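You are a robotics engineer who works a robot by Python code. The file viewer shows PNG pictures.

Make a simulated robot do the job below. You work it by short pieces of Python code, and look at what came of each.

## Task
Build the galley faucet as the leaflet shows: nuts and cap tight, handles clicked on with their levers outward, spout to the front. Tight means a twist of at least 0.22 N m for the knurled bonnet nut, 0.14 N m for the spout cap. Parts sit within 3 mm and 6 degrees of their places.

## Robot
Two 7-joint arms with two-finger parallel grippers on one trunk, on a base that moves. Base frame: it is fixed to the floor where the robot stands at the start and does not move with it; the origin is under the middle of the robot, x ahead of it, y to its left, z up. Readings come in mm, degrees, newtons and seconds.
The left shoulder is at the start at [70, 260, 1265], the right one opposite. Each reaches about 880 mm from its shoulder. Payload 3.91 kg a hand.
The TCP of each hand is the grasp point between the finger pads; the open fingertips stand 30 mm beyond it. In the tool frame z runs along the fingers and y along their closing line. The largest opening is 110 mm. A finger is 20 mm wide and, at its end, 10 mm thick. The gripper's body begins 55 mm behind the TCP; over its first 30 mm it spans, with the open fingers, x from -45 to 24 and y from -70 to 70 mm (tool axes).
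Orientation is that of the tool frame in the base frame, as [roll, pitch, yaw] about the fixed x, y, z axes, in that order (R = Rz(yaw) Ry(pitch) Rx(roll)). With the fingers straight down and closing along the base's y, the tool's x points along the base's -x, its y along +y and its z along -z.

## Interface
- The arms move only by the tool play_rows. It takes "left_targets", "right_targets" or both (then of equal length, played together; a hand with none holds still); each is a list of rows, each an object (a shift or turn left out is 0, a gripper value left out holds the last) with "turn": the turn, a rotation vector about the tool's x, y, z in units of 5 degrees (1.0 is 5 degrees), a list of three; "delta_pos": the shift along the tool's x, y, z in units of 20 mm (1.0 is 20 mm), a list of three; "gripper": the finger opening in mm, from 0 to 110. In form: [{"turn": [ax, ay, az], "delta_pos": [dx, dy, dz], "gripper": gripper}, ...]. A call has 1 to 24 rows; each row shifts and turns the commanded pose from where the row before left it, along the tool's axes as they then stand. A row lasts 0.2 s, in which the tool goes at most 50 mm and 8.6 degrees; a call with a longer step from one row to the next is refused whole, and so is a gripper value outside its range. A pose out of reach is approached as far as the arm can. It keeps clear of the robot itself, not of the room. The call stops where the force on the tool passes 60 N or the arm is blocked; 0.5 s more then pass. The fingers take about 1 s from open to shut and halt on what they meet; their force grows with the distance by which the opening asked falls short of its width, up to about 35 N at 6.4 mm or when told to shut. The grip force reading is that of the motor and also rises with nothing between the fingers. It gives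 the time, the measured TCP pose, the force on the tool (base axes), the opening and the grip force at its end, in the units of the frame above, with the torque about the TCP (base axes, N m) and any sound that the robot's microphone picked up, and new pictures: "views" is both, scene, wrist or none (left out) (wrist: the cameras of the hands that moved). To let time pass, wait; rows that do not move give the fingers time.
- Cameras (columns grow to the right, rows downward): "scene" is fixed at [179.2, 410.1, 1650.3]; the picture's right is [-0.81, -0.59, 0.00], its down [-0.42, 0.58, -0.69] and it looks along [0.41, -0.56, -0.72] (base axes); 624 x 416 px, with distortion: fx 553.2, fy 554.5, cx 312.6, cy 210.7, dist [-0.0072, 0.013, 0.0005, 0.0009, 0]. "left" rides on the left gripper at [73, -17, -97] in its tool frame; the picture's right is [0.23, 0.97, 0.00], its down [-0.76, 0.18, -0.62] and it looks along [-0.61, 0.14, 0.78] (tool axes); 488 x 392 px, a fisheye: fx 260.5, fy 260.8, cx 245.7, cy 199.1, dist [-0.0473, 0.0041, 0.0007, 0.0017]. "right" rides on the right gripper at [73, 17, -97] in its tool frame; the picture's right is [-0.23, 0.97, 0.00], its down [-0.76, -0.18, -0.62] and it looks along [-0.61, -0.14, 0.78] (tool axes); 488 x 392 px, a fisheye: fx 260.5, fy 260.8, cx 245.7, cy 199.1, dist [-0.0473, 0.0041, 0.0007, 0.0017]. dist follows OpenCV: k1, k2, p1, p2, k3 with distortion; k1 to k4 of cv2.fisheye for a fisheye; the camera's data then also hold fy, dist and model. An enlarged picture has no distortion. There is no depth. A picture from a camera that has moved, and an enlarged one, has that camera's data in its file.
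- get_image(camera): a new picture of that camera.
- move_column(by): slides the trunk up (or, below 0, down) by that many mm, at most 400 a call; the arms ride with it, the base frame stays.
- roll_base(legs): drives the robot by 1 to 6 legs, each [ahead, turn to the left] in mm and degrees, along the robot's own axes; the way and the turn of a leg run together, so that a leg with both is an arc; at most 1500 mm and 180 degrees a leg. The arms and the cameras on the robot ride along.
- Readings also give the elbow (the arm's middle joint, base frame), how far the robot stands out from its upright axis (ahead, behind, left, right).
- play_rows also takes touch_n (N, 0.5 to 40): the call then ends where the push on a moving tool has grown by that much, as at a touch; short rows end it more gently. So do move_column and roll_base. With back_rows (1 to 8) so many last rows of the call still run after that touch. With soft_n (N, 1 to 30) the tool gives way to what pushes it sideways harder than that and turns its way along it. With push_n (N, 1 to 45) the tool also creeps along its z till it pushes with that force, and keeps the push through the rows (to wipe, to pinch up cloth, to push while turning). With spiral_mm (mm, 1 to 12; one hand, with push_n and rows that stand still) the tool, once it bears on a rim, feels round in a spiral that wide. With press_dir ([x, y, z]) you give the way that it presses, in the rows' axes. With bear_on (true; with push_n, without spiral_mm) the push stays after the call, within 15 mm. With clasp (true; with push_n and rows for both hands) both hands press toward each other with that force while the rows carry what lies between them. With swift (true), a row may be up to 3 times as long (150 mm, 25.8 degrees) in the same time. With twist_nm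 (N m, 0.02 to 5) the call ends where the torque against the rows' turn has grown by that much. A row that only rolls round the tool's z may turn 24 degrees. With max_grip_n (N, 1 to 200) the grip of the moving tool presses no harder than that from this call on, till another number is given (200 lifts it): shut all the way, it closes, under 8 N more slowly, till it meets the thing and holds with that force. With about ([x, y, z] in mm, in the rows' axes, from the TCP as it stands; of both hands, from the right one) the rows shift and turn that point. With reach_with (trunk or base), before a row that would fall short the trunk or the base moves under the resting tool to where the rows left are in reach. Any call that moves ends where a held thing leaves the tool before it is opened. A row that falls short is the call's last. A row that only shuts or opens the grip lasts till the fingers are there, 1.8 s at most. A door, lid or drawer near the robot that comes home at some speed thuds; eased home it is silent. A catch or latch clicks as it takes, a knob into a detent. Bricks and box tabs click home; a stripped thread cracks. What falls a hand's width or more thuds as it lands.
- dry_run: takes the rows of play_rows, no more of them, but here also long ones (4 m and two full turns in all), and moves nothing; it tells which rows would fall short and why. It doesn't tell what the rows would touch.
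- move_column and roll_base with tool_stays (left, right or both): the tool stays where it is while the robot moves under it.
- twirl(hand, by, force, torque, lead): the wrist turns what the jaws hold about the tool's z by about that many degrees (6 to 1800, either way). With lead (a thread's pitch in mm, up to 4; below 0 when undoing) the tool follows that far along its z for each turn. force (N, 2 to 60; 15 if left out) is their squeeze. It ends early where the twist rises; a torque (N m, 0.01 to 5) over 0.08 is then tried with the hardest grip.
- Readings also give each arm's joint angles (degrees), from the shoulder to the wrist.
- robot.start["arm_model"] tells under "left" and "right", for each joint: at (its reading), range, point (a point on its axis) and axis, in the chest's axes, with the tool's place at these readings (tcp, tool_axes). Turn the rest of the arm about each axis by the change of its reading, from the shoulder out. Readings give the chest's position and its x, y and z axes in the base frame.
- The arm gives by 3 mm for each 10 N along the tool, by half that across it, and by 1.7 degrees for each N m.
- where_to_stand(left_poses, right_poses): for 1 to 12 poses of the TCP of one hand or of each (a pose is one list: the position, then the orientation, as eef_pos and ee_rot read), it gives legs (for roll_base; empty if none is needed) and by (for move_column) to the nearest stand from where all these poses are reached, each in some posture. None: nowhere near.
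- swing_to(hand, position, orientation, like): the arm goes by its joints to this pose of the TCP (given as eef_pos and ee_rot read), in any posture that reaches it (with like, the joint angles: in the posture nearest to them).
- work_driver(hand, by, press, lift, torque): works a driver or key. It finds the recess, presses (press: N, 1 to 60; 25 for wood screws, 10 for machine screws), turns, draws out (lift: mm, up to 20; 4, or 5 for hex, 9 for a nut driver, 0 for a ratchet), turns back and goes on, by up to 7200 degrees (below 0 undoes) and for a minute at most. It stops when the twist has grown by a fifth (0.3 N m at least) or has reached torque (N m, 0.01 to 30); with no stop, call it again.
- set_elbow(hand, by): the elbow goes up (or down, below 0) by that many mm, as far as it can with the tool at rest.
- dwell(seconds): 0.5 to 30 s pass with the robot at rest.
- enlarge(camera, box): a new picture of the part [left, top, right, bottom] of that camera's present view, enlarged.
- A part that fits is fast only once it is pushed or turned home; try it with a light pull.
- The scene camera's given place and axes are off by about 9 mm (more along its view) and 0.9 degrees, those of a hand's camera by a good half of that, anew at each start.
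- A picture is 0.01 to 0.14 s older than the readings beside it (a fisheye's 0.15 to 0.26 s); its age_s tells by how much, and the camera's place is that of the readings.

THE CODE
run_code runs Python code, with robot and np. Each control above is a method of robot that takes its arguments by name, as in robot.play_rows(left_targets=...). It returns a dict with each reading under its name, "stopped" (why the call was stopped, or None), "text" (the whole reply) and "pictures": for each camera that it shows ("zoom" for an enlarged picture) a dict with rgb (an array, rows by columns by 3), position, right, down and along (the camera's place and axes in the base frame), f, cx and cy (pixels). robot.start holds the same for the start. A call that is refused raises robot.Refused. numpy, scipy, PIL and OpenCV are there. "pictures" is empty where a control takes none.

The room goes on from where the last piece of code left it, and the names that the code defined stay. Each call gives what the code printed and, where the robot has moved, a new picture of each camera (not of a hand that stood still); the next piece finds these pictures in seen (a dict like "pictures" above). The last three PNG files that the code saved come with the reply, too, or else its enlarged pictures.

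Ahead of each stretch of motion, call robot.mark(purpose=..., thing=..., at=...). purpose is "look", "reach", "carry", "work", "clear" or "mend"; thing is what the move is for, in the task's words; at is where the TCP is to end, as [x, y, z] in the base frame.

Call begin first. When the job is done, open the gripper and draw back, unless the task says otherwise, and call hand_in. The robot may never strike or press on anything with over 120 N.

Request:
begin()

```text
The code runs in /workdir/runs/start0.
clock: 0.0
left_eef_pos: [602.4, 249.8, 1106.8]
left_ee_rot: [-180.0, 0.0, 180.0]
left_force: [0.7, 0.6, 0.4]
left_torque: [-0.04, -0.04, -0.01]
left_opening: 110.0
left_finger_force: 0.1
left_joint angles: [110.9, 24.4, -109.7, 77.8, -83.6, 20.8, 141.3]
left_elbow: [409.8, 389.4, 1381.7]
right_eef_pos: [330.7, -201.5, 1229.8]
right_ee_rot: [179.9, 0.1, 180.0]
right_force: [-0.3, 0.0, -0.8]
right_torque: [0.03, -0.03, 0.02]
right_opening: 110.0
right_finger_force: 0.1
right_joint angles: [136.0, 35.3, -90.8, 139.8, -74.9, 43.3, -159.7]
right_elbow: [296.7, -453.1, 1503.3]
trunk travel left (down, up): [-775.0, 165.0]
robot x, y, heading: [-0.0, 1.3, -0.2]
stands out: [656.0, 284.0, 470.0, 517.0]
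chest position: [0.3, -0.8, 1264.5]
chest axes: [[1.0, 0.0, -0.0002], [0.0, 1.0, 0.0], [0.0002, 0.0, 1.0]]
at 0 s; pictures: scene, right, left
```

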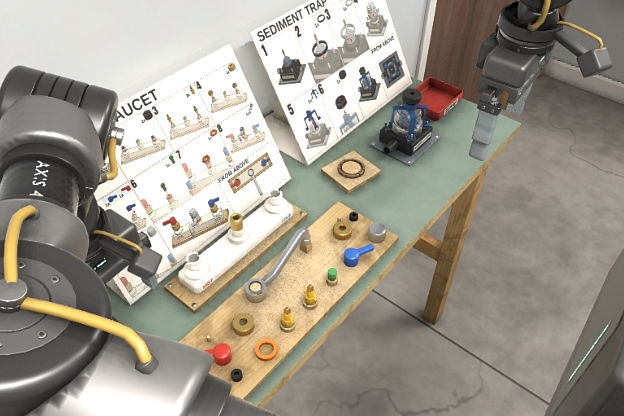

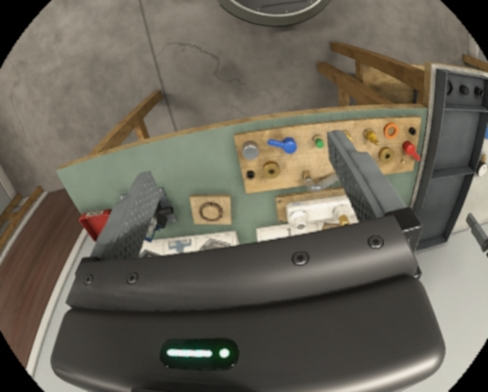

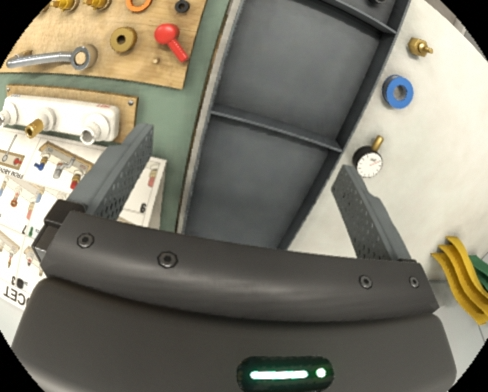

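```python
from PIL import Image
import cv2
def save(p,name):
    Image.fromarray(np.asarray(p['rgb']).astype(np.uint8)).save(name)
r=robot.enlarge(camera='scene',box=[90,40,300,300]); p=r['pictures']['zoom']; save(p,'a.png'); print(p['rgb'].shape,{k:v for k,v in p.items() if k!='rgb'})
r=robot.enlarge(camera='scene',box=[160,180,410,400]); p=r['pictures']['zoom']; save(p,'b.png')
print(robot.start.keys())
print(robot.start['arm_model'])
for c,p in robot.start['pictures'].items(): print(c,{k:v for k,v in p.items() if k!='rgb'})
```

```text
(414, 624, 3) {'position': array([ 179.2,  410.1, 1650.3]), 'right': array([-0.8104, -0.5859,  0.    ]), 'down': array([-0.423,  0.585, -0.692]), 'along': array([ 0.4055, -0.5608, -0.7219]), 'f': 881.0, 'cx': 499.7, 'cy': 271.7, 'age_s': 0.101}
dict_keys(['stopped', 'text', 'clock', 'left_eef_pos', 'left_ee_rot', 'left_force', 'left_torque', 'left_opening', 'left_finger_force', 'left_joint angles', 'left_elbow', 'right_eef_pos', 'right_ee_rot', 'right_force', 'right_torque', 'right_opening', 'right_finger_force', 'right_joint angles', 'right_elbow', 'trunk travel left (down, up)', 'robot x, y, heading', 'stands out', 'chest position', 'chest axes', 'pictures', 'arm_model'])
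{'left': {'at': [110.89, 24.37, -109.67, 77.78, -83.65, 20.77, 141.29], 'range': [[-66.0, 170.0], [-23.0, 147.0], [-147.0, 147.0], [2.0, 144.0], [-84.0, 84.0], [-115.0, 115.0], [-172.0, 172.0]], 'point': [[69.8, 187.8, 0.1], [69.8, 260.2, 0.1], [166.4, 307.0, 37.0], [406.8, 389.7, 117.6], [580.7, 233.5, 104.6], [602.2, 250.7, 32.2], [602.2, 250.7, -22.8]], 'axis': [[0.0, -1.0, 0.0], [-0.3567, 0.0, 0.9342], [-0.851, -0.4126, -0.3249], [0.2061, 0.3066, -0.9293], [-0.7295, -0.5848, -0.3547], [-0.6254, 0.7803, -0.0004], [-0.0003, 0.0002, 1.0]], 'slides': [False, False, False, False, False, False, False], 'tcp': [602.3, 250.7, -157.8], 'tool_axes': [[-1.0, 0.0, -0.0003], [0.0, 1.0, -0.0002], [0.0003, -0.0002, -1.0]]}, 'right': {'at': [135.98, 35.27, -90.84, 139.82, -74.91, 43.33, -159.65], 'range': [[-66.0, 170.0], [-23.0, 147.0], [-147.0, 147.0], [2.0, 144.0], [-84.0, 84.0], [-115.0, 115.0], [-172.0, 172.0]], 'point': [[69.8, -187.8, 0.1], [69.8, -260.1, 0.1], [134.2, -325.7, 66.8], [297.2, -453.3, 234.9], [279.3, -220.9, 212.7], [329.3, -202.3, 156.5], [329.5, -202.1, 101.5]], 'axis': [[0.0, -1.0, 0.0], [0.7193, 0.0, -0.6948], [0.5673, -0.5774, 0.5873], [-0.7133, 0.0119, 0.7007], [0.6804, 0.2513, 0.6884], [-0.3477, 0.9376, 0.0015], [0.0023, 0.0024, -1.0]], 'slides': [False, False, False, False, False, False, False], 'tcp': [329.8, -201.8, -33.5], 'tool_axes': [[-1.0, 0.0, -0.0023], [0.0, 1.0, 0.0024], [0.0023, 0.0024, -1.0]]}}
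scene {'position': array([ 179.2,  410.1, 1650.3]), 'right': array([-0.8104, -0.5859,  0.    ]), 'down': array([-0.423,  0.585, -0.692]), 'along': array([ 0.4055, -0.5608, -0.7219]), 'f': 553.2, 'cx': 312.6, 'cy': 210.7, 'fy': 554.5, 'dist': array([-0.0072,  0.013 ,  0.0005,  0.0009,  0.    ]), 'model': 'radial', 'age_s': 0.101}
right {'position': array([ 256.9, -184.2, 1328.9]), 'right': array([0.2271, 0.9738, 0.0018]), 'down': array([ 0.762 , -0.1789,  0.6223]), 'along': array([ 0.6064, -0.1399, -0.7827]), 'f': 260.5, 'cx': 245.7, 'cy': 199.1, 'fy': 260.8, 'dist': array([-0.0473,  0.0041,  0.0007,  0.0017]), 'model': 'fisheye', 'age_s': 0.163}
left {'position': array([ 531.4,  233.1, 1204.8]), 'right': array([-2.273e-01,  9.739e-01,  5.000e-04]), 'down': array([0.761 , 0.1773, 0.6241]), 'along': array([ 0.6076,  0.1422, -0.7814]), 'f': 260.5, 'cx': 245.7, 'cy': 199.1, 'fy': 260.8, 'dist': array([-0.0473,  0.0041,  0.0007,  0.0017]), 'model': 'fisheye', 'age_s': 0.159}
at 0 s; pictures: a.png, b.png
```

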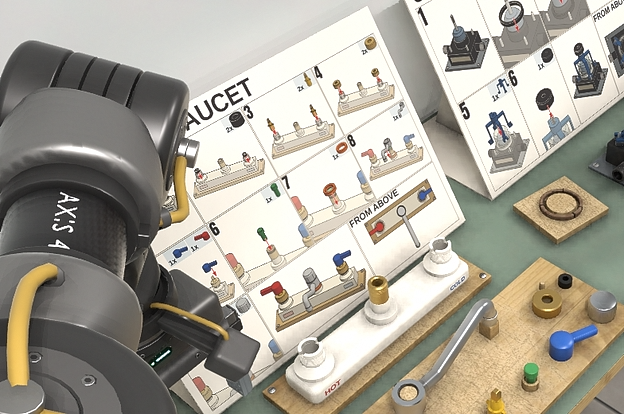

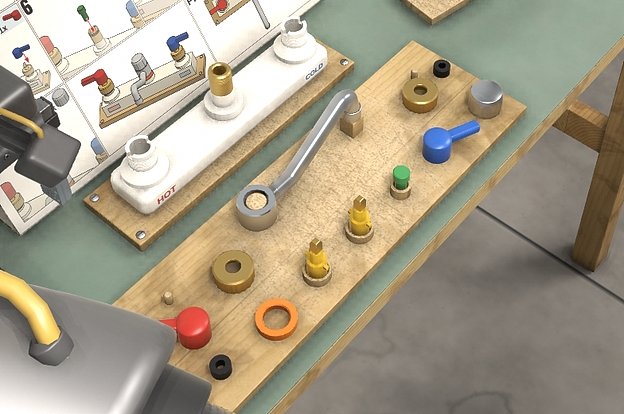

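```python
def zoom(cam,box,name):
    r=robot.enlarge(camera=cam,box=box); p=r['pictures']['zoom']; save(p,name); return p
zoom('scene',[140,45,270,135],'a.png')
zoom('scene',[140,120,290,220],'b.png')
zoom('scene',[90,165,240,265],'c.png')
```

```text
at 0 s; pictures: a.png, b.png, c.png
```

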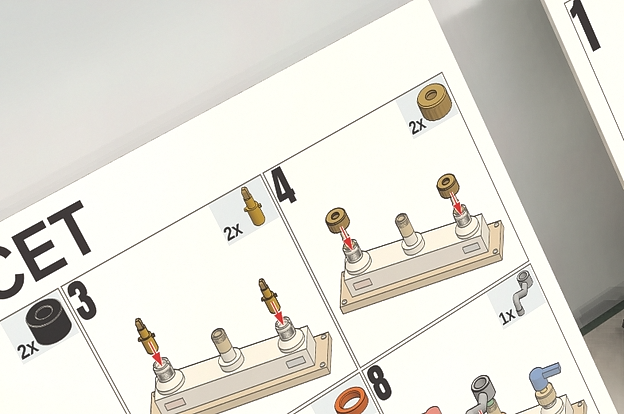

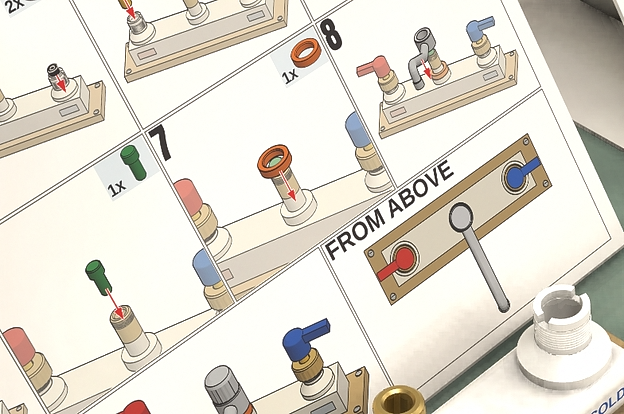

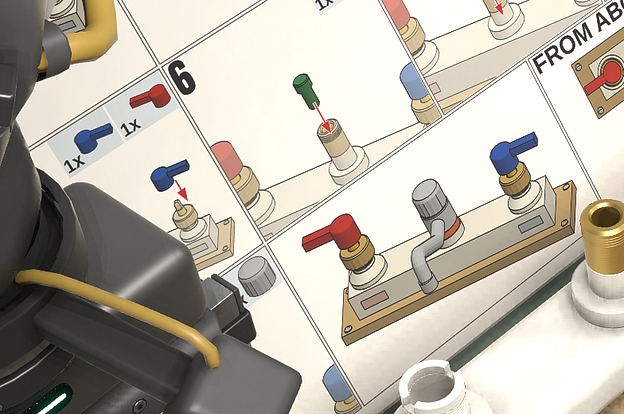

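```python
zoom('left',[0,120,180,310],'a.png')
zoom('left',[0,0,200,160],'b.png')
zoom('right',[220,100,440,250],'c.png')
```

```text
at 0 s; pictures: a.png, b.png, c.png
```

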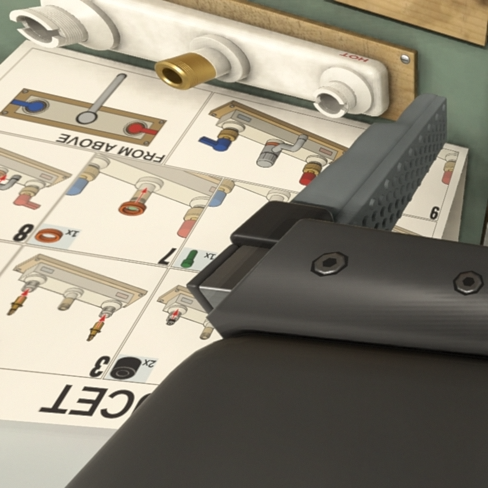

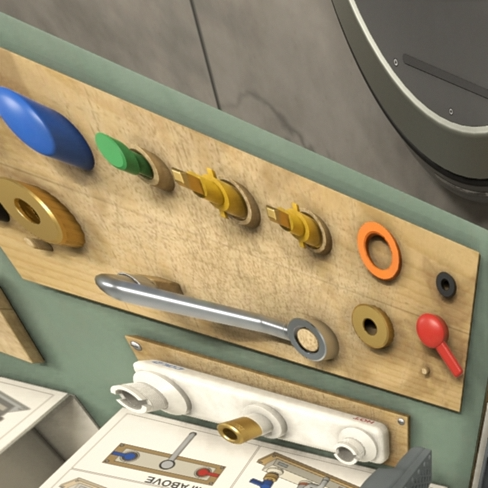

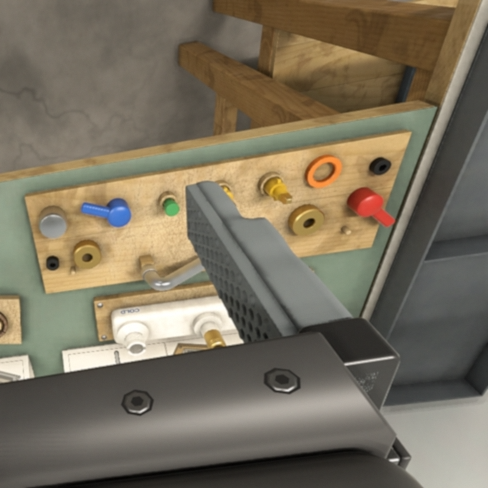

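```python
zoom('scene',[190,310,295,385],'a.png')
zoom('scene',[315,195,405,270],'b.png')
zoom('scene',[265,255,355,340],'c.png')
```

```text
at 0 s; pictures: a.png, b.png, c.png
```

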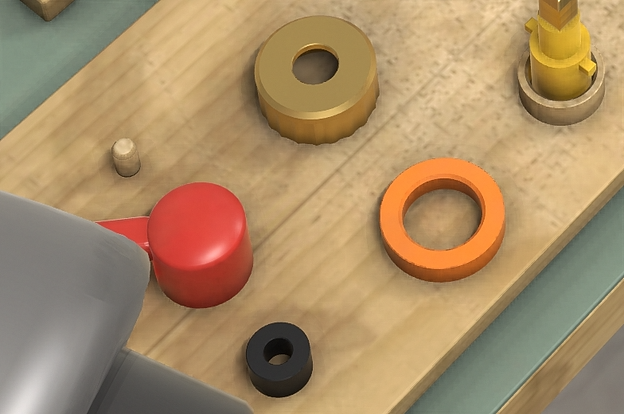

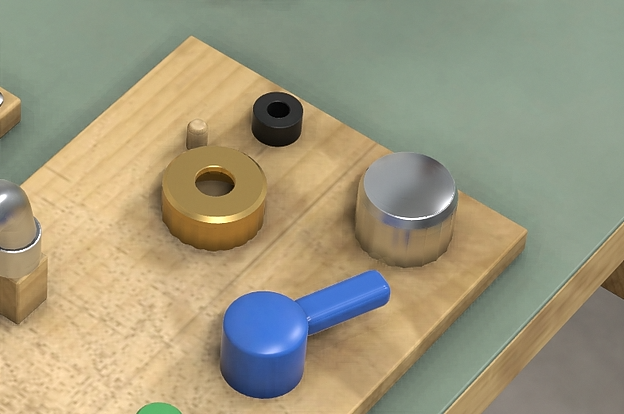

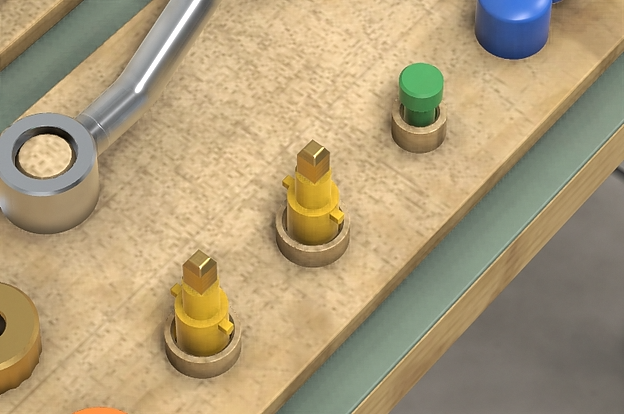

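```python
zoom('scene',[165,235,265,305],'a.png')
zoom('scene',[215,180,315,250],'b.png')
zoom('scene',[85,100,185,170],'c.png')
```

```text
at 0 s; pictures: a.png, b.png, c.png
```

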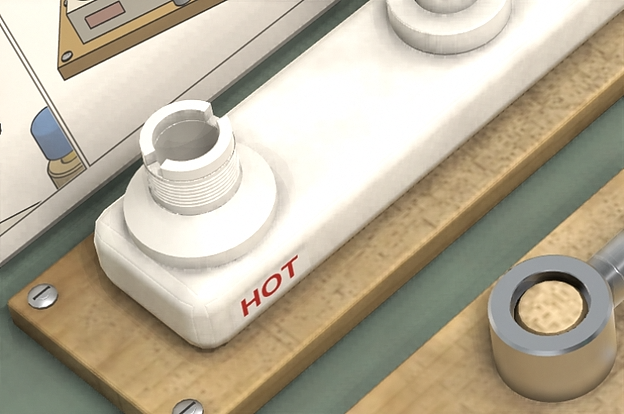

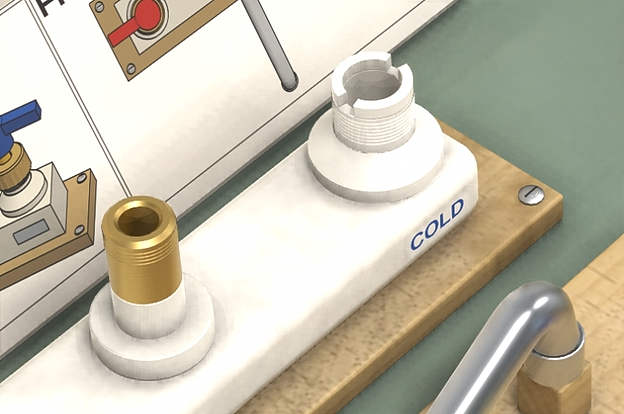

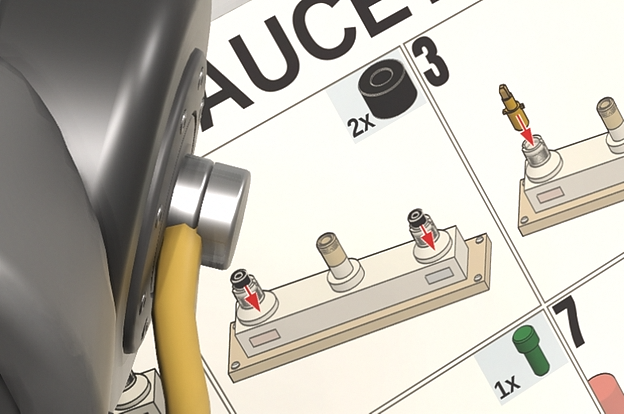

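```python
from scipy.spatial.transform import Rotation as Rot
from scipy.optimize import least_squares
np.set_printoptions(precision=2,suppress=True,linewidth=160)
def camR(p): return np.array([p['right'],p['down'],p['along']],float).T
def Kof(p): return np.array([[p['f'],0,p['cx']],[0,p.get('fy',p['f']),p['cy']],[0,0,1.]])
def ray_c(p,uv):
    uv=np.array(uv,float).reshape(-1,1,2)
    m=p.get('model')
    if m=='fisheye': n=cv2.fisheye.undistortPoints(uv,Kof(p),np.array(p['dist'],float))
    elif m=='radial': n=cv2.undistortPoints(uv,Kof(p),np.array(p['dist'],float))
    else: n=(uv-[p['cx'],p['cy']])/p['f']
    n=n.reshape(-1,2); d=np.c_[n,np.ones(len(n))]
    return d/np.linalg.norm(d,axis=1)[:,None]
def ray(p,uv):
    return np.array(p['position'],float),(camR(p)@ray_c(p,uv).T).T[0]
def proj_c(p,Xc):
    Xc=np.array(Xc,float).reshape(-1,3); m=p.get('model')
    if m=='fisheye':
        r=np.hypot(Xc[:,0],Xc[:,1]); th=np.arctan2(r,Xc[:,2]); k=p['dist']
        td=th*(1+k[0]*th**2+k[1]*th**4+k[2]*th**6+k[3]*th**8)
        s=td/np.maximum(r,1e-9)
        return np.c_[p['f']*Xc[:,0]*s+p['cx'],p['fy']*Xc[:,1]*s+p['cy']]
    if m=='radial':
        return cv2.projectPoints(Xc,np.zeros(3),np.zeros(3),Kof(p),np.array(p['dist'],float))[0].reshape(-1,2)
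    return Xc[:,:2]/Xc[:,2:]*p['f']+[p['cx'],p['cy']]
def proj(p,X):
    X=np.array(X,float).reshape(-1,3)
    return proj_c(p,(X-p['position'])@camR(p))
def tri(obs):
    A=np.zeros((3,3));b=np.zeros(3);rs=[]
    for p,uv in obs:
        o,d=ray(p,uv);M=np.eye(3)-np.outer(d,d);A+=M;b+=M@o;rs.append((o,M))
    X=np.linalg.solve(A,b)
    return X,np.array([np.linalg.norm(M@(X-o)) for o,M in rs])
def onz(p,uv,z):
    o,d=ray(p,uv); return o+d*(z-o[2])/d[2]
S0=robot.start['pictures']
for c in ['left','right']:
    im=Image.fromarray(S0[c]['rgb']); print(im.size)
Image.fromarray(S0['left']['rgb']).crop((0,0,240,180)).resize((960,720),Image.BICUBIC).save('a.png')
Image.fromarray(S0['right']['rgb']).crop((220,100,460,250)).resize((960,600),Image.BICUBIC).save('b.png')
Image.fromarray(S0['scene']['rgb']).crop((160,180,400,400)).resize((960,880),Image.BICUBIC).save('c.png')
```

```text
(488, 392)
(488, 392)
at 0 s; pictures: a.png, b.png, c.png
```

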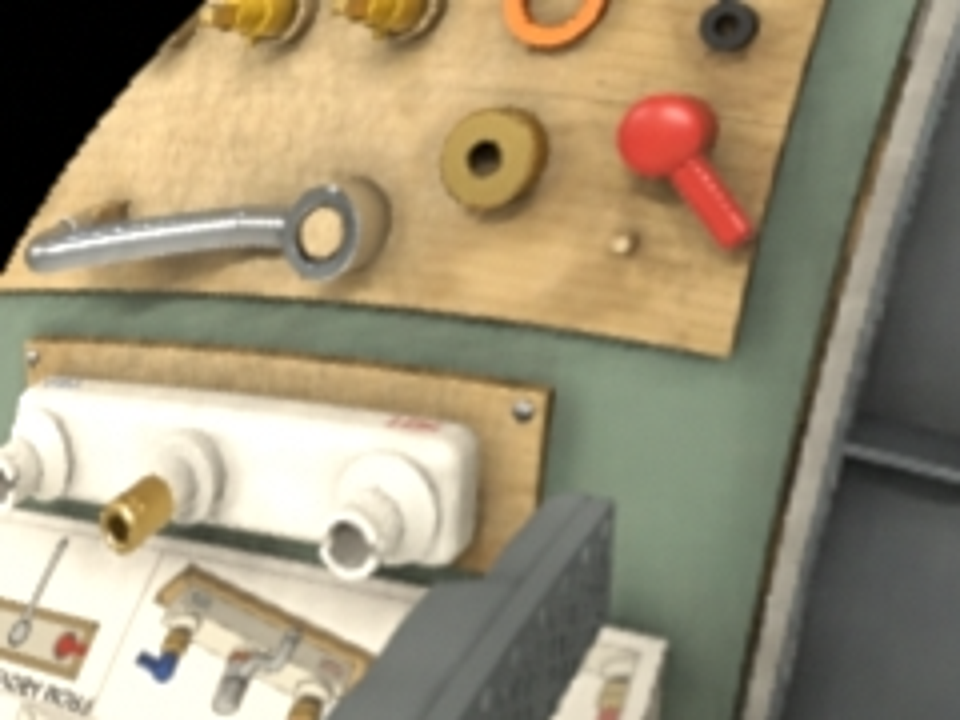

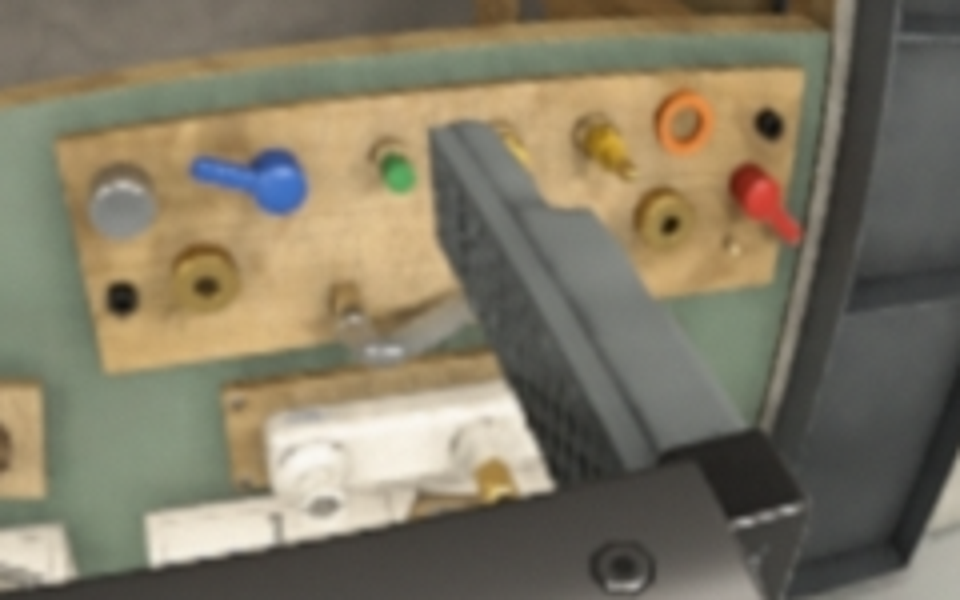

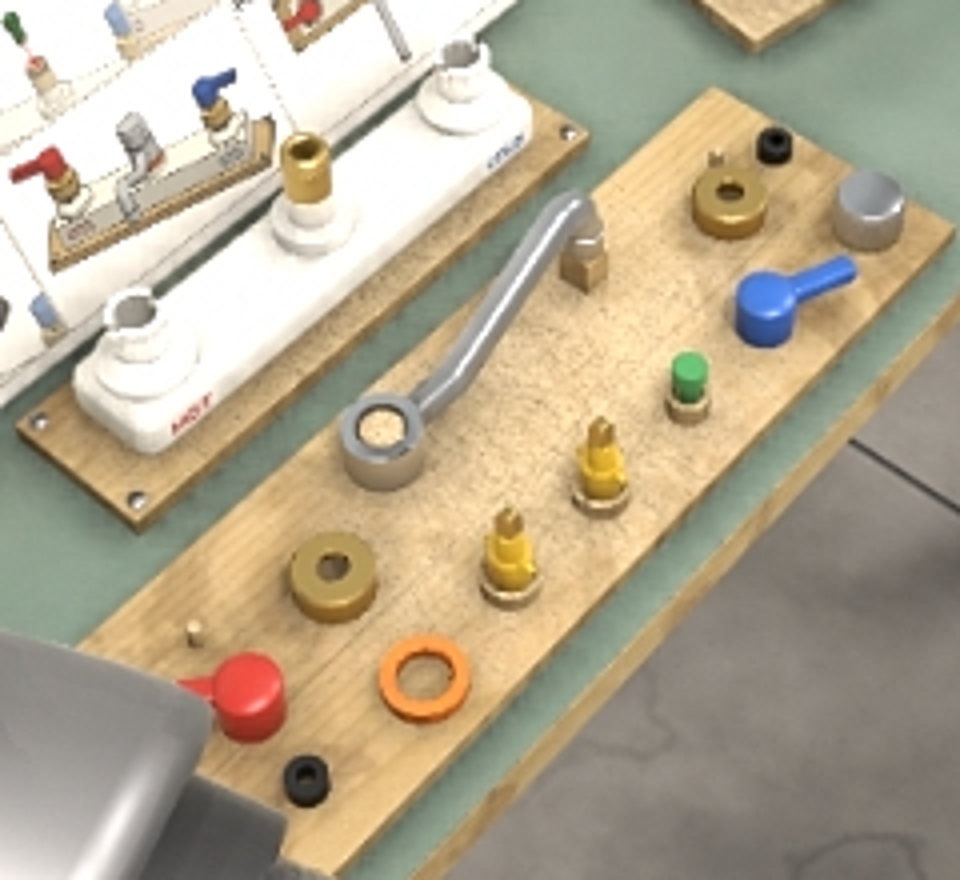

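```python
def L(u,v): return (S0['left'],((u+.5)/4-.5,(v+.5)/4-.5))
def R_(u,v): return (S0['right'],(220+(u+.5)/4-.5,100+(v+.5)/4-.5))
def S(u,v): return (S0['scene'],(160+(u+.5)/4-.5,180+(v+.5)/4-.5))
pts={
'seatL':[L(729,22),R_(771,125),S(306,773)],
'nutL':[L(484,158),R_(668,224),S(333,565)],
'red':[L(662,137),R_(757,190),S(249,682)],
'ring':[R_(686,123),S(424,673)],
'hub':[L(320,231),S(381,427)],
'hot':[L(348,548),S(130,308)],
'post':[L(119,527),S(305,149)],
'cold':[R_(323,500),S(461,53)],
'stem1':[L(335,8),R_(629,171),S(509,514)],
'stem2':[L(203,15),S(601,425)],
'green':[R_(399,177),S(689,366)],
'blue':[R_(281,187),S(765,294)],
'cap':[R_(121,208),S(870,196)],
'nutR':[R_(206,286),S(730,191)],
'seatR':[R_(121,302),S(775,139)],
'screwHF':[L(522,411),S(137,500)],
'screwCF':[L(33,357),R_(237,404),S(569,132)],
'pegL':[L(622,243),R_(733,247),S(194,627)],
'b1':[R_(57,139),S(953,229)],
'b2':[R_(106,374),S(715,87)],
}
for k,o in pts.items():
    X,e=tri(o); print(k,X,e)
```

```text
seatL [515.07 145.88 858.86] [1.45 0.73 1.3 ]
nutL [566.08  70.98 866.33] [1.1  0.19 0.97]
red [555.35 133.59 866.32] [0.86 2.63 2.02]
ring [507.88  84.76 857.13] [0.31 0.31]
hub [591.34   8.68 874.29] [2.2 2.2]
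hot [701.06  42.3  908.79] [1.74 1.74]
post [687.   -57.05 933.26] [2.99 2.99]
cold [ 676.04 -155.27  916.74] [0.5 0.5]
stem1 [507.37  25.44 902.58] [3.01 0.58 2.59]
stem2 [502.09 -29.58 907.66] [3.7 3.7]
green [501.69 -91.58 878.47] [1.76 1.76]
blue [ 499.92 -150.45  871.04] [1.71 1.71]
cap [ 493.34 -230.15  871.2 ] [2.74 2.74]
nutR [ 550.56 -197.14  867.29] [2.66 2.66]
seatR [ 554.58 -243.57  860.97] [2.55 2.55]
screwHF [672.39  82.43 835.01] [1.42 1.42]
screwCF [ 643.48 -193.65  856.7 ] [3.18 1.17 4.34]
pegL [595.29 124.3  859.56] [0.85 0.96 0.39]
b1 [ 459.84 -255.32  846.57] [2.86 2.86]
b2 [ 603.44 -262.93  854.13] [3.74 3.74]
at 0 s; pictures: none, as the robot has not moved
```

```python
z1=zoom('right',[95,160,195,260],'a.png'); print({k:v for k,v in z1.items() if k!='rgb'})
z2=zoom('right',[305,115,405,215],'b.png'); print({k:v for k,v in z2.items() if k!='rgb'})
z3=zoom('scene',[455,100,525,170],'c.png')
for P in ([701,42,935],[701,42,1010],[688,-57,960],[676,-155,940],[515,146,880],[555,134,885]):
  for yaw in (180,135,225,90,270):
    try:
        r=robot.where_to_stand(right_poses=[P+[180,0,yaw]]); print(P,yaw,r['text'][:150].replace('\n',' | '))
    except Exception as e: print(e)
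print(onz(S0['scene'],(291,180),835),onz(S0['scene'],(131,305),835))
```

```text
{'position': array([ 256.9, -184.2, 1328.9]), 'right': array([0.23, 0.97, 0.  ]), 'down': array([ 0.76, -0.18,  0.62]), 'along': array([ 0.61, -0.14, -0.78]), 'f': 1003.8, 'cx': 686.3, 'cy': 192.9, 'age_s': 0.163}
{'position': array([ 256.9, -184.2, 1328.9]), 'right': array([0.23, 0.97, 0.  ]), 'down': array([ 0.76, -0.18,  0.62]), 'along': array([ 0.61, -0.14, -0.78]), 'f': 932.9, 'cx': -217.3, 'cy': 396.2, 'age_s': 0.163}
[701, 42, 935] 180 legs: [[0.0, 45.0], [106.1, 0.0], [0.0, -30.0]] | by: 0.0
[701, 42, 935] 135 legs: [[0.0, 45.0], [106.1, 0.0], [0.0, -30.0]] | by: 0.0
[701, 42, 935] 225 legs: [[0.0, 45.0], [106.1, 0.0], [0.0, -30.0]] | by: 0.0
[701, 42, 935] 90 legs: [[0.0, 45.0], [106.1, 0.0], [0.0, -30.0]] | by: 0.0
[701, 42, 935] 270 legs: [[0.0, 45.0], [106.1, 0.0], [0.0, -30.0]] | by: 0.0
[701, 42, 1010] 180 legs: [[0.0, 45.0], [106.1, 0.0], [0.0, -30.0]] | by: 0.0
[701, 42, 1010] 135 legs: [[0.0, 45.0], [106.1, 0.0], [0.0, -30.0]] | by: 0.0
[701, 42, 1010] 225 legs: [[0.0, 45.0], [106.1, 0.0], [0.0, -30.0]] | by: 0.0
[701, 42, 1010] 90 legs: [[0.0, 45.0], [106.1, 0.0], [0.0, -30.0]] | by: 0.0
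[701, 42, 1010] 270 legs: [[0.0, 45.0], [106.1, 0.0], [0.0, -30.0]] | by: 0.0
[688, -57, 960] 180 legs: [[150.0, 0.0]] | by: 0.0
[688, -57, 960] 135 legs: [[150.0, 0.0]] | by: 0.0
[688, -57, 960] 225 legs: [[150.0, 0.0]] | by: 0.0
[688, -57, 960] 90 legs: [[150.0, 0.0]] | by: 0.0
[688, -57, 960] 270 legs: [[150.0, 0.0]] | by: 0.0
[676, -155, 940] 180 legs: [[0.0, 45.0], [106.1, 0.0], [0.0, -45.0]] | by: 0.0
[676, -155, 940] 135 legs: [[0.0, 45.0], [106.1, 0.0], [0.0, -45.0]] | by: 0.0
[676, -155, 940] 225 legs: [[0.0, 45.0], [106.1, 0.0], [0.0, -45.0]] | by: 0.0
[676, -155, 940] 90 legs: [[0.0, 45.0], [106.1, 0.0], [0.0, -45.0]] | by: 0.0
[676, -155, 940] 270 legs: [[0.0, 45.0], [106.1, 0.0], [0.0, -45.0]] | by: 0.0
[515, 146, 880] 180 legs: [[0.0, 45.0], [106.1, 0.0], [0.0, -45.0]] | by: 0.0
[515, 146, 880] 135 legs: [[0.0, 45.0], [106.1, 0.0], [0.0, -45.0]] | by: 0.0
[515, 146, 880] 225 legs: [[0.0, 45.0], [106.1, 0.0], [0.0, -45.0]] | by: 0.0
[515, 146, 880] 90 legs: [[0.0, 45.0], [106.1, 0.0], [0.0, -45.0]] | by: 0.0
[515, 146, 880] 270 legs: [[0.0, 45.0], [106.1, 0.0], [0.0, -45.0]] | by: 0.0
[555, 134, 885] 180 legs: [[0.0, 45.0], [106.1, 0.0], [0.0, -45.0]] | by: 0.0
[555, 134, 885] 135 legs: [[0.0, 45.0], [106.1, 0.0], [0.0, -45.0]] | by: 0.0
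[555, 134, 885] 225 legs: [[0.0, 45.0], [106.1, 0.0], [0.0, -45.0]] | by: 0.0
[555, 134, 885] 90 legs: [[0.0, 45.0], [106.1, 0.0], [0.0, -45.0]] | by: 0.0
[555, 134, 885] 270 legs: [[0.0, 45.0], [106.1, 0.0], [0.0, -45.0]] | by: 0.0
[ 728.52 -270.11  835.  ] [761.74 149.29 835.  ]
at 0 s; pictures: scene, a.png, b.png, c.png
```

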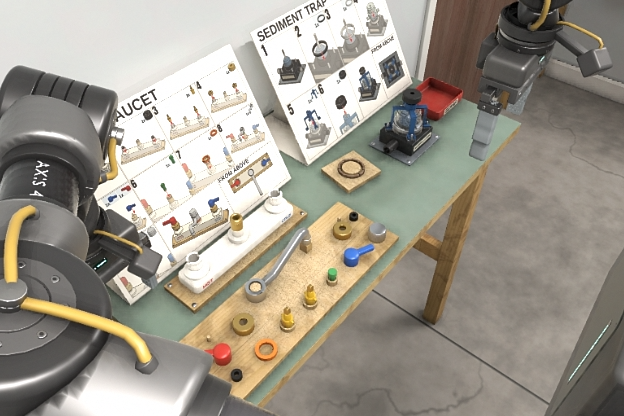

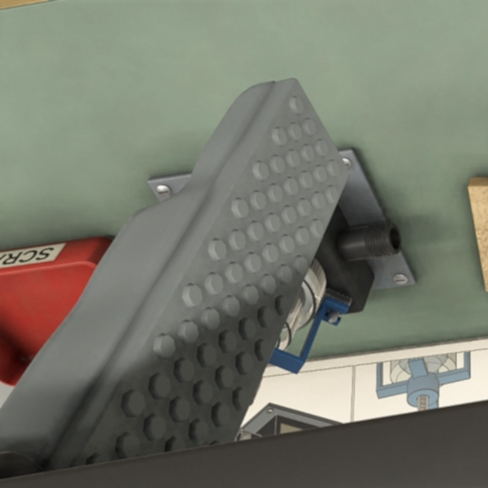

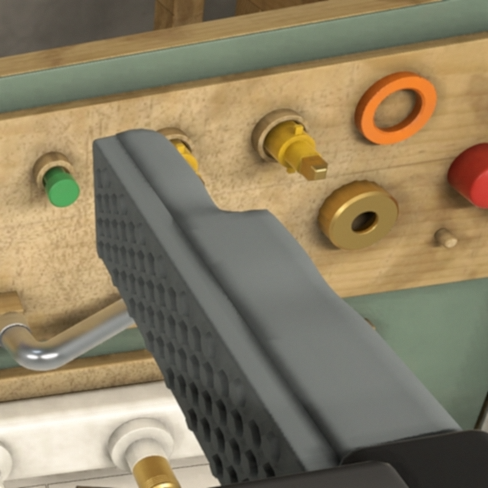

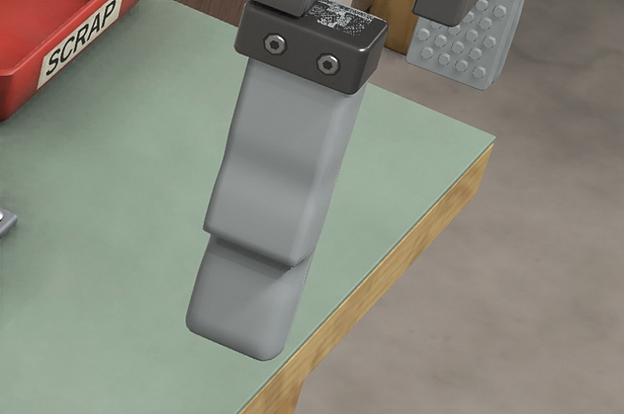

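```python
last=dict(robot.start)
def Rm(e): return Rot.from_euler('xyz',e,degrees=True)
def pose(h,r=None):
    r=r or last
    return np.array(r[h+'_eef_pos'],float),Rm(r[h+'_ee_rot'])
def down(yaw): return Rm([180,0,yaw])
def row(p0,R0,p1,R1,g=None):
    d={'delta_pos':(R0.inv().apply(np.array(p1)-p0)/20).tolist(),'turn':(np.degrees((R0.inv()*R1).as_rotvec())/5).tolist()}
    if g is not None: d['gripper']=float(g)
    return d
p0,R0=pose('right')
for P in ([701,42,935],[701,42,1010],[688,-57,960],[676,-155,940],[515,146,880],[555,134,885]):
  for yaw in (180,135,225):
    r=robot.dry_run(right_targets=[row(p0,R0,P,down(yaw))]); print(P,yaw,r['text'][:400].replace('\n',' | '))
```

```text
[701, 42, 935] 180 right hand would fall short: row 1 (row 1: joint 3, 7 at its end (1 is at the shoulder); short by 171.0 mm and 1.0 degrees; no clear posture reaches the last pose from here; it does with the base 100.0 mm ahead and 0.0 to the left; it does with the tool turned by [21.0, -21.0, 0.0] degrees about the base axes; with reach_with the robot looks for a place from which the rows are in reach)
[701, 42, 935] 135 right hand would fall short: row 1 (row 1: joint 2, 3 at its end (1 is at the shoulder); short by 66.0 mm and 5.0 degrees; no clear posture reaches the last pose from here; it does with the base 100.0 mm ahead and 0.0 to the left; it does with the tool turned by [21.0, -21.0, 0.0] degrees about the base axes; with reach_with the robot looks for a place from which the rows are in reach)
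[701, 42, 935] 225 right hand would fall short: row 1 (row 1: joint 3, 7 at its end (1 is at the shoulder); short by 424.0 mm and 36.0 degrees; no clear posture reaches the last pose from here; it does with the base 100.0 mm ahead and 0.0 to the left; it does with the tool turned by [21.0, -21.0, 0.0] degrees about the base axes; with reach_with the robot looks for a place from which the rows are in reach)
[701, 42, 1010] 180 right hand would fall short: row 1 (row 1: joint 3, 7 at its end (1 is at the shoulder); short by 155.0 mm and 0.0 degrees; no clear posture reaches the last pose from here; it does with the base 100.0 mm ahead and 0.0 to the left; it does with the tool turned by [21.0, -21.0, 0.0] degrees about the base axes; with reach_with the robot looks for a place from which the rows are in reach)
[701, 42, 1010] 135 right hand would fall short: row 1 (row 1: joint 2, 3 at its end (1 is at the shoulder); short by 58.0 mm and 6.0 degrees; no clear posture reaches the last pose from here; it does with the base 100.0 mm ahead and 0.0 to the left; it does with the tool turned by [21.0, -21.0, 0.0] degrees about the base axes; with reach_with the robot looks for a place from which the rows are in reach)
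[701, 42, 1010] 225 right hand would fall short: row 1 (row 1: joint 3, 7 at its end (1 is at the shoulder); short by 396.0 mm and 37.0 degrees; no clear posture reaches the last pose from here; it does with the base 100.0 mm ahead and 0.0 to the left; it does with the tool turned by [21.0, -21.0, 0.0] degrees about the base axes; with reach_with the robot looks for a place from which the rows are in reach)
[688, -57, 960] 180 right hand would fall short: row 1 (row 1: joint 3, 7 at its end (1 is at the shoulder); short by 224.0 mm and 0.0 degrees; another posture of the arm reaches the last pose; with reach_with the robot looks for a place from which the rows are in reach)
[688, -57, 960] 135 right hand would fall short: row 1 (row 1: joint 3 at its end (1 is at the shoulder); short by 8.0 mm and 1.0 degrees; another posture of the arm reaches the last pose; with reach_with the robot looks for a place from which the rows are in reach)
[688, -57, 960] 225 right hand would fall short: row 1 (row 1: joint 7 at its end (1 is at the shoulder); short by 400.0 mm and 38.0 degrees; another posture of the arm reaches the last pose; with reach_with the robot looks for a place from which the rows are in reach)
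[676, -155, 940] 180 right hand would fall short: row 1 (row 1: joint 3, 7 at its end (1 is at the shoulder); short by 296.0 mm and 1.0 degrees; another posture of the arm reaches the last pose; with reach_with the robot looks for a place from which the rows are in reach)
[676, -155, 940] 135 every row is in reach
[676, -155, 940] 225 right hand would fall short: row 1 (row 1: joint 5, 7 at its end (1 is at the shoulder); short by 391.0 mm and 39.0 degrees; another posture of the arm reaches the last pose; with reach_with the robot looks for a place from which the rows are in reach)
[515, 146, 880] 180 right hand would fall short: row 1 (row 1: joint 2, 7 at its end (1 is at the shoulder); short by 56.0 mm and 0.0 degrees; no clear posture reaches the last pose from here; it does with the base 100.0 mm ahead and 0.0 to the left and the trunk moved by -150.0; it does with the tool turned by [15.0, 0.0, 0.0] degrees about the base axes; with reach_with the robot looks for a place from which the ro
[515, 146, 880] 135 right hand would fall short: row 1 (row 1: joint 2 at its end (1 is at the shoulder); short by 31.0 mm and 3.0 degrees; no clear posture reaches the last pose from here; it does with the base 100.0 mm ahead and 0.0 to the left; it does with the tool turned by [15.0, 0.0, 0.0] degrees about the base axes; with reach_with the robot looks for a place from which the rows are in reach)
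[515, 146, 880] 225 right hand would fall short: row 1 (row 1: the arm would meet the robot's body; short by 256.0 mm and 21.0 degrees; no clear posture reaches the last pose from here; it does with the base 100.0 mm ahead and 0.0 to the left; it does with the tool turned by [15.0, 0.0, 0.0] degrees about the base axes; with reach_with the robot looks for a place from which the rows are in reach)
[555, 134, 885] 180 right hand would fall short: row 1 (row 1: joint 2, 7 at its end (1 is at the shoulder); short by 64.0 mm and 0.0 degrees; no clear posture reaches the last pose from here; it does with the base 100.0 mm ahead and 0.0 to the left; it does with the tool turned by [15.0, 0.0, 0.0] degrees about the base axes; with reach_with the robot looks for a place from which the rows are in reach)
[555, 134, 885] 135 right hand would fall short: row 1 (row 1: joint 2 at its end (1 is at the shoulder); short by 40.0 mm and 3.0 degrees; no clear posture reaches the last pose from here; it does with the base 100.0 mm ahead and 0.0 to the left; it does with the tool turned by [15.0, 0.0, 0.0] degrees about the base axes; with reach_with the robot looks for a place from which the rows are in reach)
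[555, 134, 885] 225 right hand would fall short: row 1 (row 1: joint 3, 7 at its end (1 is at the shoulder); short by 289.0 mm and 25.0 degrees; no clear posture reaches the last pose from here; it does with the base 100.0 mm ahead and 0.0 to the left; it does with the tool turned by [15.0, 0.0, 0.0] degrees about the base axes; with reach_with the robot looks for a place from which the rows are in reach)
at 0 s; pictures: scene
```

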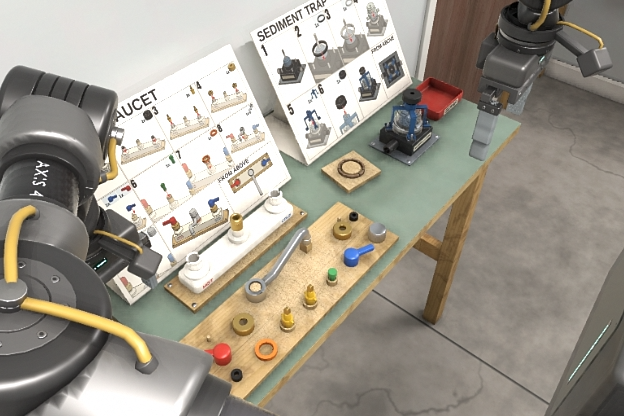

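```python
AM=robot.start['arm_model']
def rod(a,t):
    K=np.array([[0,-a[2],a[1]],[a[2],0,-a[0]],[-a[1],a[0],0]]);return np.eye(3)+np.sin(t)*K+(1-np.cos(t))*K@K
MD={h:dict(at=np.array(m['at']),rg=np.array(m['range']),pt=np.array(m['point']),ax=np.array(m['axis'])/np.linalg.norm(m['axis'],axis=1)[:,None],tcp=np.array(m['tcp']),T=np.array(m['tool_axes']).T) for h,m in AM.items()}
def fk(h,q):
    m=MD[h];R=np.eye(3);t=np.zeros(3);P=[];A=[]
    for i in range(7):
        P.append(R@m['pt'][i]+t);A.append(R@m['ax'][i])
        Ri=rod(m['ax'][i],np.radians(q[i]-m['at'][i]));ti=m['pt'][i]-Ri@m['pt'][i]
        t=R@ti+t;R=R@Ri
    return R@m['tcp']+t,R@m['T'],np.array(P),np.array(A)
def ik(h,p,R,q0,it=60,center=0.0):
    m=MD[h];q=np.array(q0,float);lo,hi=m['rg'].T
    for k in range(it):
        x,Rr,P,A=fk(h,q)
        e=np.r_[p-x,300*cv2.Rodrigues(R@Rr.T)[0].ravel()]
        J=np.r_[np.cross(A,x-P).T,300*A.T]
        Jp=J.T@np.linalg.inv(J@J.T+25*np.eye(6))
        dq=Jp@e
        if center:
            g=(1/np.maximum(q-lo,1)**2-1/np.maximum(hi-q,1)**2)
            g=g/ (np.abs(g).max()+1e-3)*0.05*center*(1 if k<it-8 else 0)
            N=np.eye(7)-np.linalg.pinv(J)@J
            dq=dq+N@g
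        s=np.abs(dq).max()
        if s>0.3:dq*=0.3/s
        q=np.clip(q+np.degrees(dq),lo,hi)
        if not center and np.linalg.norm(e)<0.05:break
    x,Rr,P,A=fk(h,q);e=np.r_[p-x,300*cv2.Rodrigues(R@Rr.T)[0].ravel()]
    return q,np.linalg.norm(e),np.minimum(q-lo,hi-q)
def inchest(P,yaw,st):
    bx,by,hd,cz=st;Rz=Rot.from_euler('z',hd,degrees=True)
    return Rz.inv().apply(np.array(P,float)-[bx,by,cz]),(Rz.inv()*down(yaw)).as_matrix()
T={'hot':[701,42,945],'post':[688,-57,965],'cold':[676,-155,945],'seatL':[515,146,880],'seatR':[555,-243,880],'green':[501,-91,895],'hub':[591,9,890]}
for st in [(0,0,0,1265),(100,0,0,1265),(100,0,0,1150),(120,0,0,1400),(100,100,0,1265),(100,0,20,1265)]:
    print(st)
    for h,yaw in (('right',120),('left',240)):
      for k,P in T.items():
        p,R=inchest(P,yaw,st);q,e,mg=ik(h,p,R,MD[h]['at'],center=1)
        print('  ',h,k,np.round(q),round(e,1),round(mg.min()))
```

```text
(0, 0, 0, 1265)
   right hot [  90.  -19. -147.   19.   -2.   71.  -98.] 202.1 0
   right post [  93.  -18. -147.   26.  -51.   56. -146.] 49.7 0
   right cold [  96.   -1. -134.   45.  -59.   34. -157.] 0.0 13
   right seatL [  84.  -23. -120.   39.  -68.   17. -135.] 91.6 0
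   right seatR [  93.   25. -123.   87.  -59.    4. -148.] 0.0 24
   right green [  94.    8. -120.   95.  -60.    2. -124.] 0.0 24
   right hub [  89.  -13. -122.   51.  -63.   19. -142.] 0.0 10
   left hot [  86.  -22. -147.   13.  -50.   59.  172.] 225.0 0
   left post [  88.  -23. -147.   13.  -39.   59.  172.] 279.5 0
   left cold [  86.  -23. -147.   12.  -22.   52.  172.] 363.7 0
   left seatL [ 67.  17. -74.  89. -84. -28. 172.] 244.3 0
   left seatR [  77.  -23. -147.   13.  -52.   48.  172.] 330.8 0
   left green [  31.  -23.  -14.   72.  -41. -115.  125.] 76.2 0
   left hub [  52.  -22.   12.   41.  -84. -113.  153.] 0.3 0
(100, 0, 0, 1265)
   right hot [  94.  -19. -124.   43.  -67.   28. -143.] 0.0 4
   right post [ 101.   -1. -123.   72.  -61.   20. -135.] 0.0 22
   right cold [ 100.   13. -123.   84.  -60.   13. -139.] 0.0 24
   right seatL [  81.  -23. -106.   67.  -76.   -3. -118.] 9.7 0
   right seatR [  92.   32. -121.  111.  -61.   -9. -134.] 0.0 23
   right green [  95.    8. -121.  116.  -61.   -9. -106.] 0.0 23
   right hub [  92.   -6. -118.   84.  -62.    5. -120.] 0.0 17
   left hot [  70.  -16.   21.   11.  -84. -115.  172.] 100.6 0
   left post [ 74. -22. -15.  15. -84. -81. 172.] 18.4 0
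   left cold [  85.  -23. -135.   12.  -75.   40.  172.] 225.4 0
   left seatL [ 72.  22. -91. 116. -84. -22. 172.] 371.1 0
   left seatR [  46.  -23.  -21.   37.  -65. -100.  169.] 228.0 0
   left green [  24.  -23.   15.   78.  -84. -115.  150.] 224.7 0
   left hub [ 58. -11. -44.  71. -84. -62. 172.] 277.6 0
(100, 0, 0, 1150)
   right hot [ 108.  -18. -125.   50.  -68.   39. -139.] 0.0 5
   right post [ 115.   -1. -125.   76.  -61.   33. -132.] 0.0 22
   right cold [ 115.   13. -125.   88.  -62.   25. -136.] 0.0 22
   right seatL [ 100.  -23. -104.   79.  -74.   13. -108.] 0.0 0
   right seatR [ 110.   33. -123.  120.  -63.    4. -127.] 0.0 21
   right green [ 112.    9. -117.  124.  -59.    6.  -99.] 0.0 20
   right hub [ 108.   -5. -118.   92.  -60.   17. -113.] 0.0 18
   left hot [ 87.  -9. -39.  37. -84. -49. 172.] 215.7 0
   left post [ 96. -23. -27.   2. -84. -60. 172.] 86.0 0
   left cold [  99.  -23. -130.   12.  -84.   45.  172.] 208.5 0
   left seatL [ 93.  23. -94. 125. -84.  -1. 172.] 421.0 0
   left seatR [ 74. -23.  -3.   9. -84. -96. 172.] 249.0 0
   left green [ 88. -18. -84.  99. -84. -14. 172.] 502.6 0
   left hub [ 87.  -1. -82.  94. -84. -12. 172.] 390.1 0
(120, 0, 0, 1400)
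   right hot [  78.  -23. -135.   31.  -56.   26. -143.] 6.0 0
   right post [  84.   -2. -121.   64.  -59.    8. -141.] 0.0 21
   right cold [  83.   12. -121.   75.  -57.    2. -145.] 0.0 26
   right seatL [  60.  -23. -105.   47.  -70.  -19. -137.] 34.9 0
   right seatR [  72.   31. -118.   97.  -54.  -19. -147.] 0.0 25
   right green [  73.    9. -120.  101.  -61.  -23. -120.] 0.0 23
   right hub [  72.   -7. -116.   68.  -62.   -8. -134.] 0.0 16
   left hot [ 55.  -7. -35.  35. -83. -66. 169.] 0.0 1
   left post [ 71. -23. -83.   2. -73. -16. 172.] 62.3 0
   left cold [  70.  -23. -147.   12.  -53.   41.  172.] 264.6 0
   left seatL [ 31.  11. -42.  91. -84. -65. 172.] 177.3 0
   left seatR [ 46. -23. -47.  12. -33. -66. 148.] 245.9 0
   left green [  17.  -23.  -23.   69.  -73. -104.  162.] 2.0 0
   left hub [  23.  -16.  -10.   69.  -67. -101.  142.] 0.0 7
(100, 100, 0, 1265)
   right hot [  98.   -2. -124.   66.  -61.   21. -138.] 0.0 21
   right post [ 103.   13. -124.   82.  -61.   16. -140.] 0.0 23
   right cold [ 101.   25. -125.   87.  -61.   12. -149.] 0.0 22
   right seatL [  89.  -10. -116.   93.  -65.   -2. -107.] 0.0 13
   right seatR [  92.   47. -121.  109.  -61.   -8. -150.] 0.0 22
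   right green [  94.   25. -122.  123.  -62.  -13. -116.] 0.0 21
   right hub [  94.    9. -120.   96.  -60.    0. -123.] 0.0 24
   left hot [  85.  -23. -112.    9.  -83.   18.  172.] 98.9 0
   left post [  87.  -23. -144.   12.  -73.   50.  172.] 240.0 0
   left cold [  85.  -23. -147.   14.  -51.   54.  172.] 340.6 0
   left seatL [ 71.   5. -89. 107. -84. -27. 172.] 411.4 0
   left seatR [ 74. -23. -95.  11. -82.  -7. 172.] 372.8 0
   left green [  23.  -23.  -36.   76.  -25. -115.  129.] 126.1 0
   left hub [  29.  -23.  -16.   75.  -38. -115.  124.] 68.3 0
(100, 0, 20, 1265)
   right hot [ 100.   15. -122.   83.  -61.   13. -121.] 0.0 23
   right post [ 104.   30. -123.  100.  -63.    8. -122.] 0.0 21
   right cold [ 103.   45. -123.  107.  -64.    2. -129.] 0.0 20
   right seatL [  91.   -3. -118.   96.  -62.   -2.  -91.] 0.0 20
   right seatR [  89.   62. -120.  128.  -65.  -19. -128.] 0.0 16
   right green [  93.   29. -124.  134.  -64.  -20.  -90.] 0.0 10
   right hub [  94.   19. -121.  107.  -61.   -5. -104.] 0.0 23
   left hot [  86.  -23. -142.   14.  -70.   47.  172.] 213.3 0
   left post [  89.  -23. -133.   15.  -76.   40.  172.] 294.6 0
   left cold [  85.  -23. -121.   15.  -80.   26.  172.] 378.6 0
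   left seatL [ 68.  -2. -82.  91. -84. -28. 172.] 257.3 0
   left seatR [  36.  -23.  -25.   35.  -73. -112.  170.] 441.0 0
   left green [  18.  -23.  -45.   78.  -22. -115.  113.] 139.1 0
   left hub [  30.  -23.  -18.   67.  -47. -115.  119.] 146.6 0
at 0 s; pictures: none, as the robot has not moved
```

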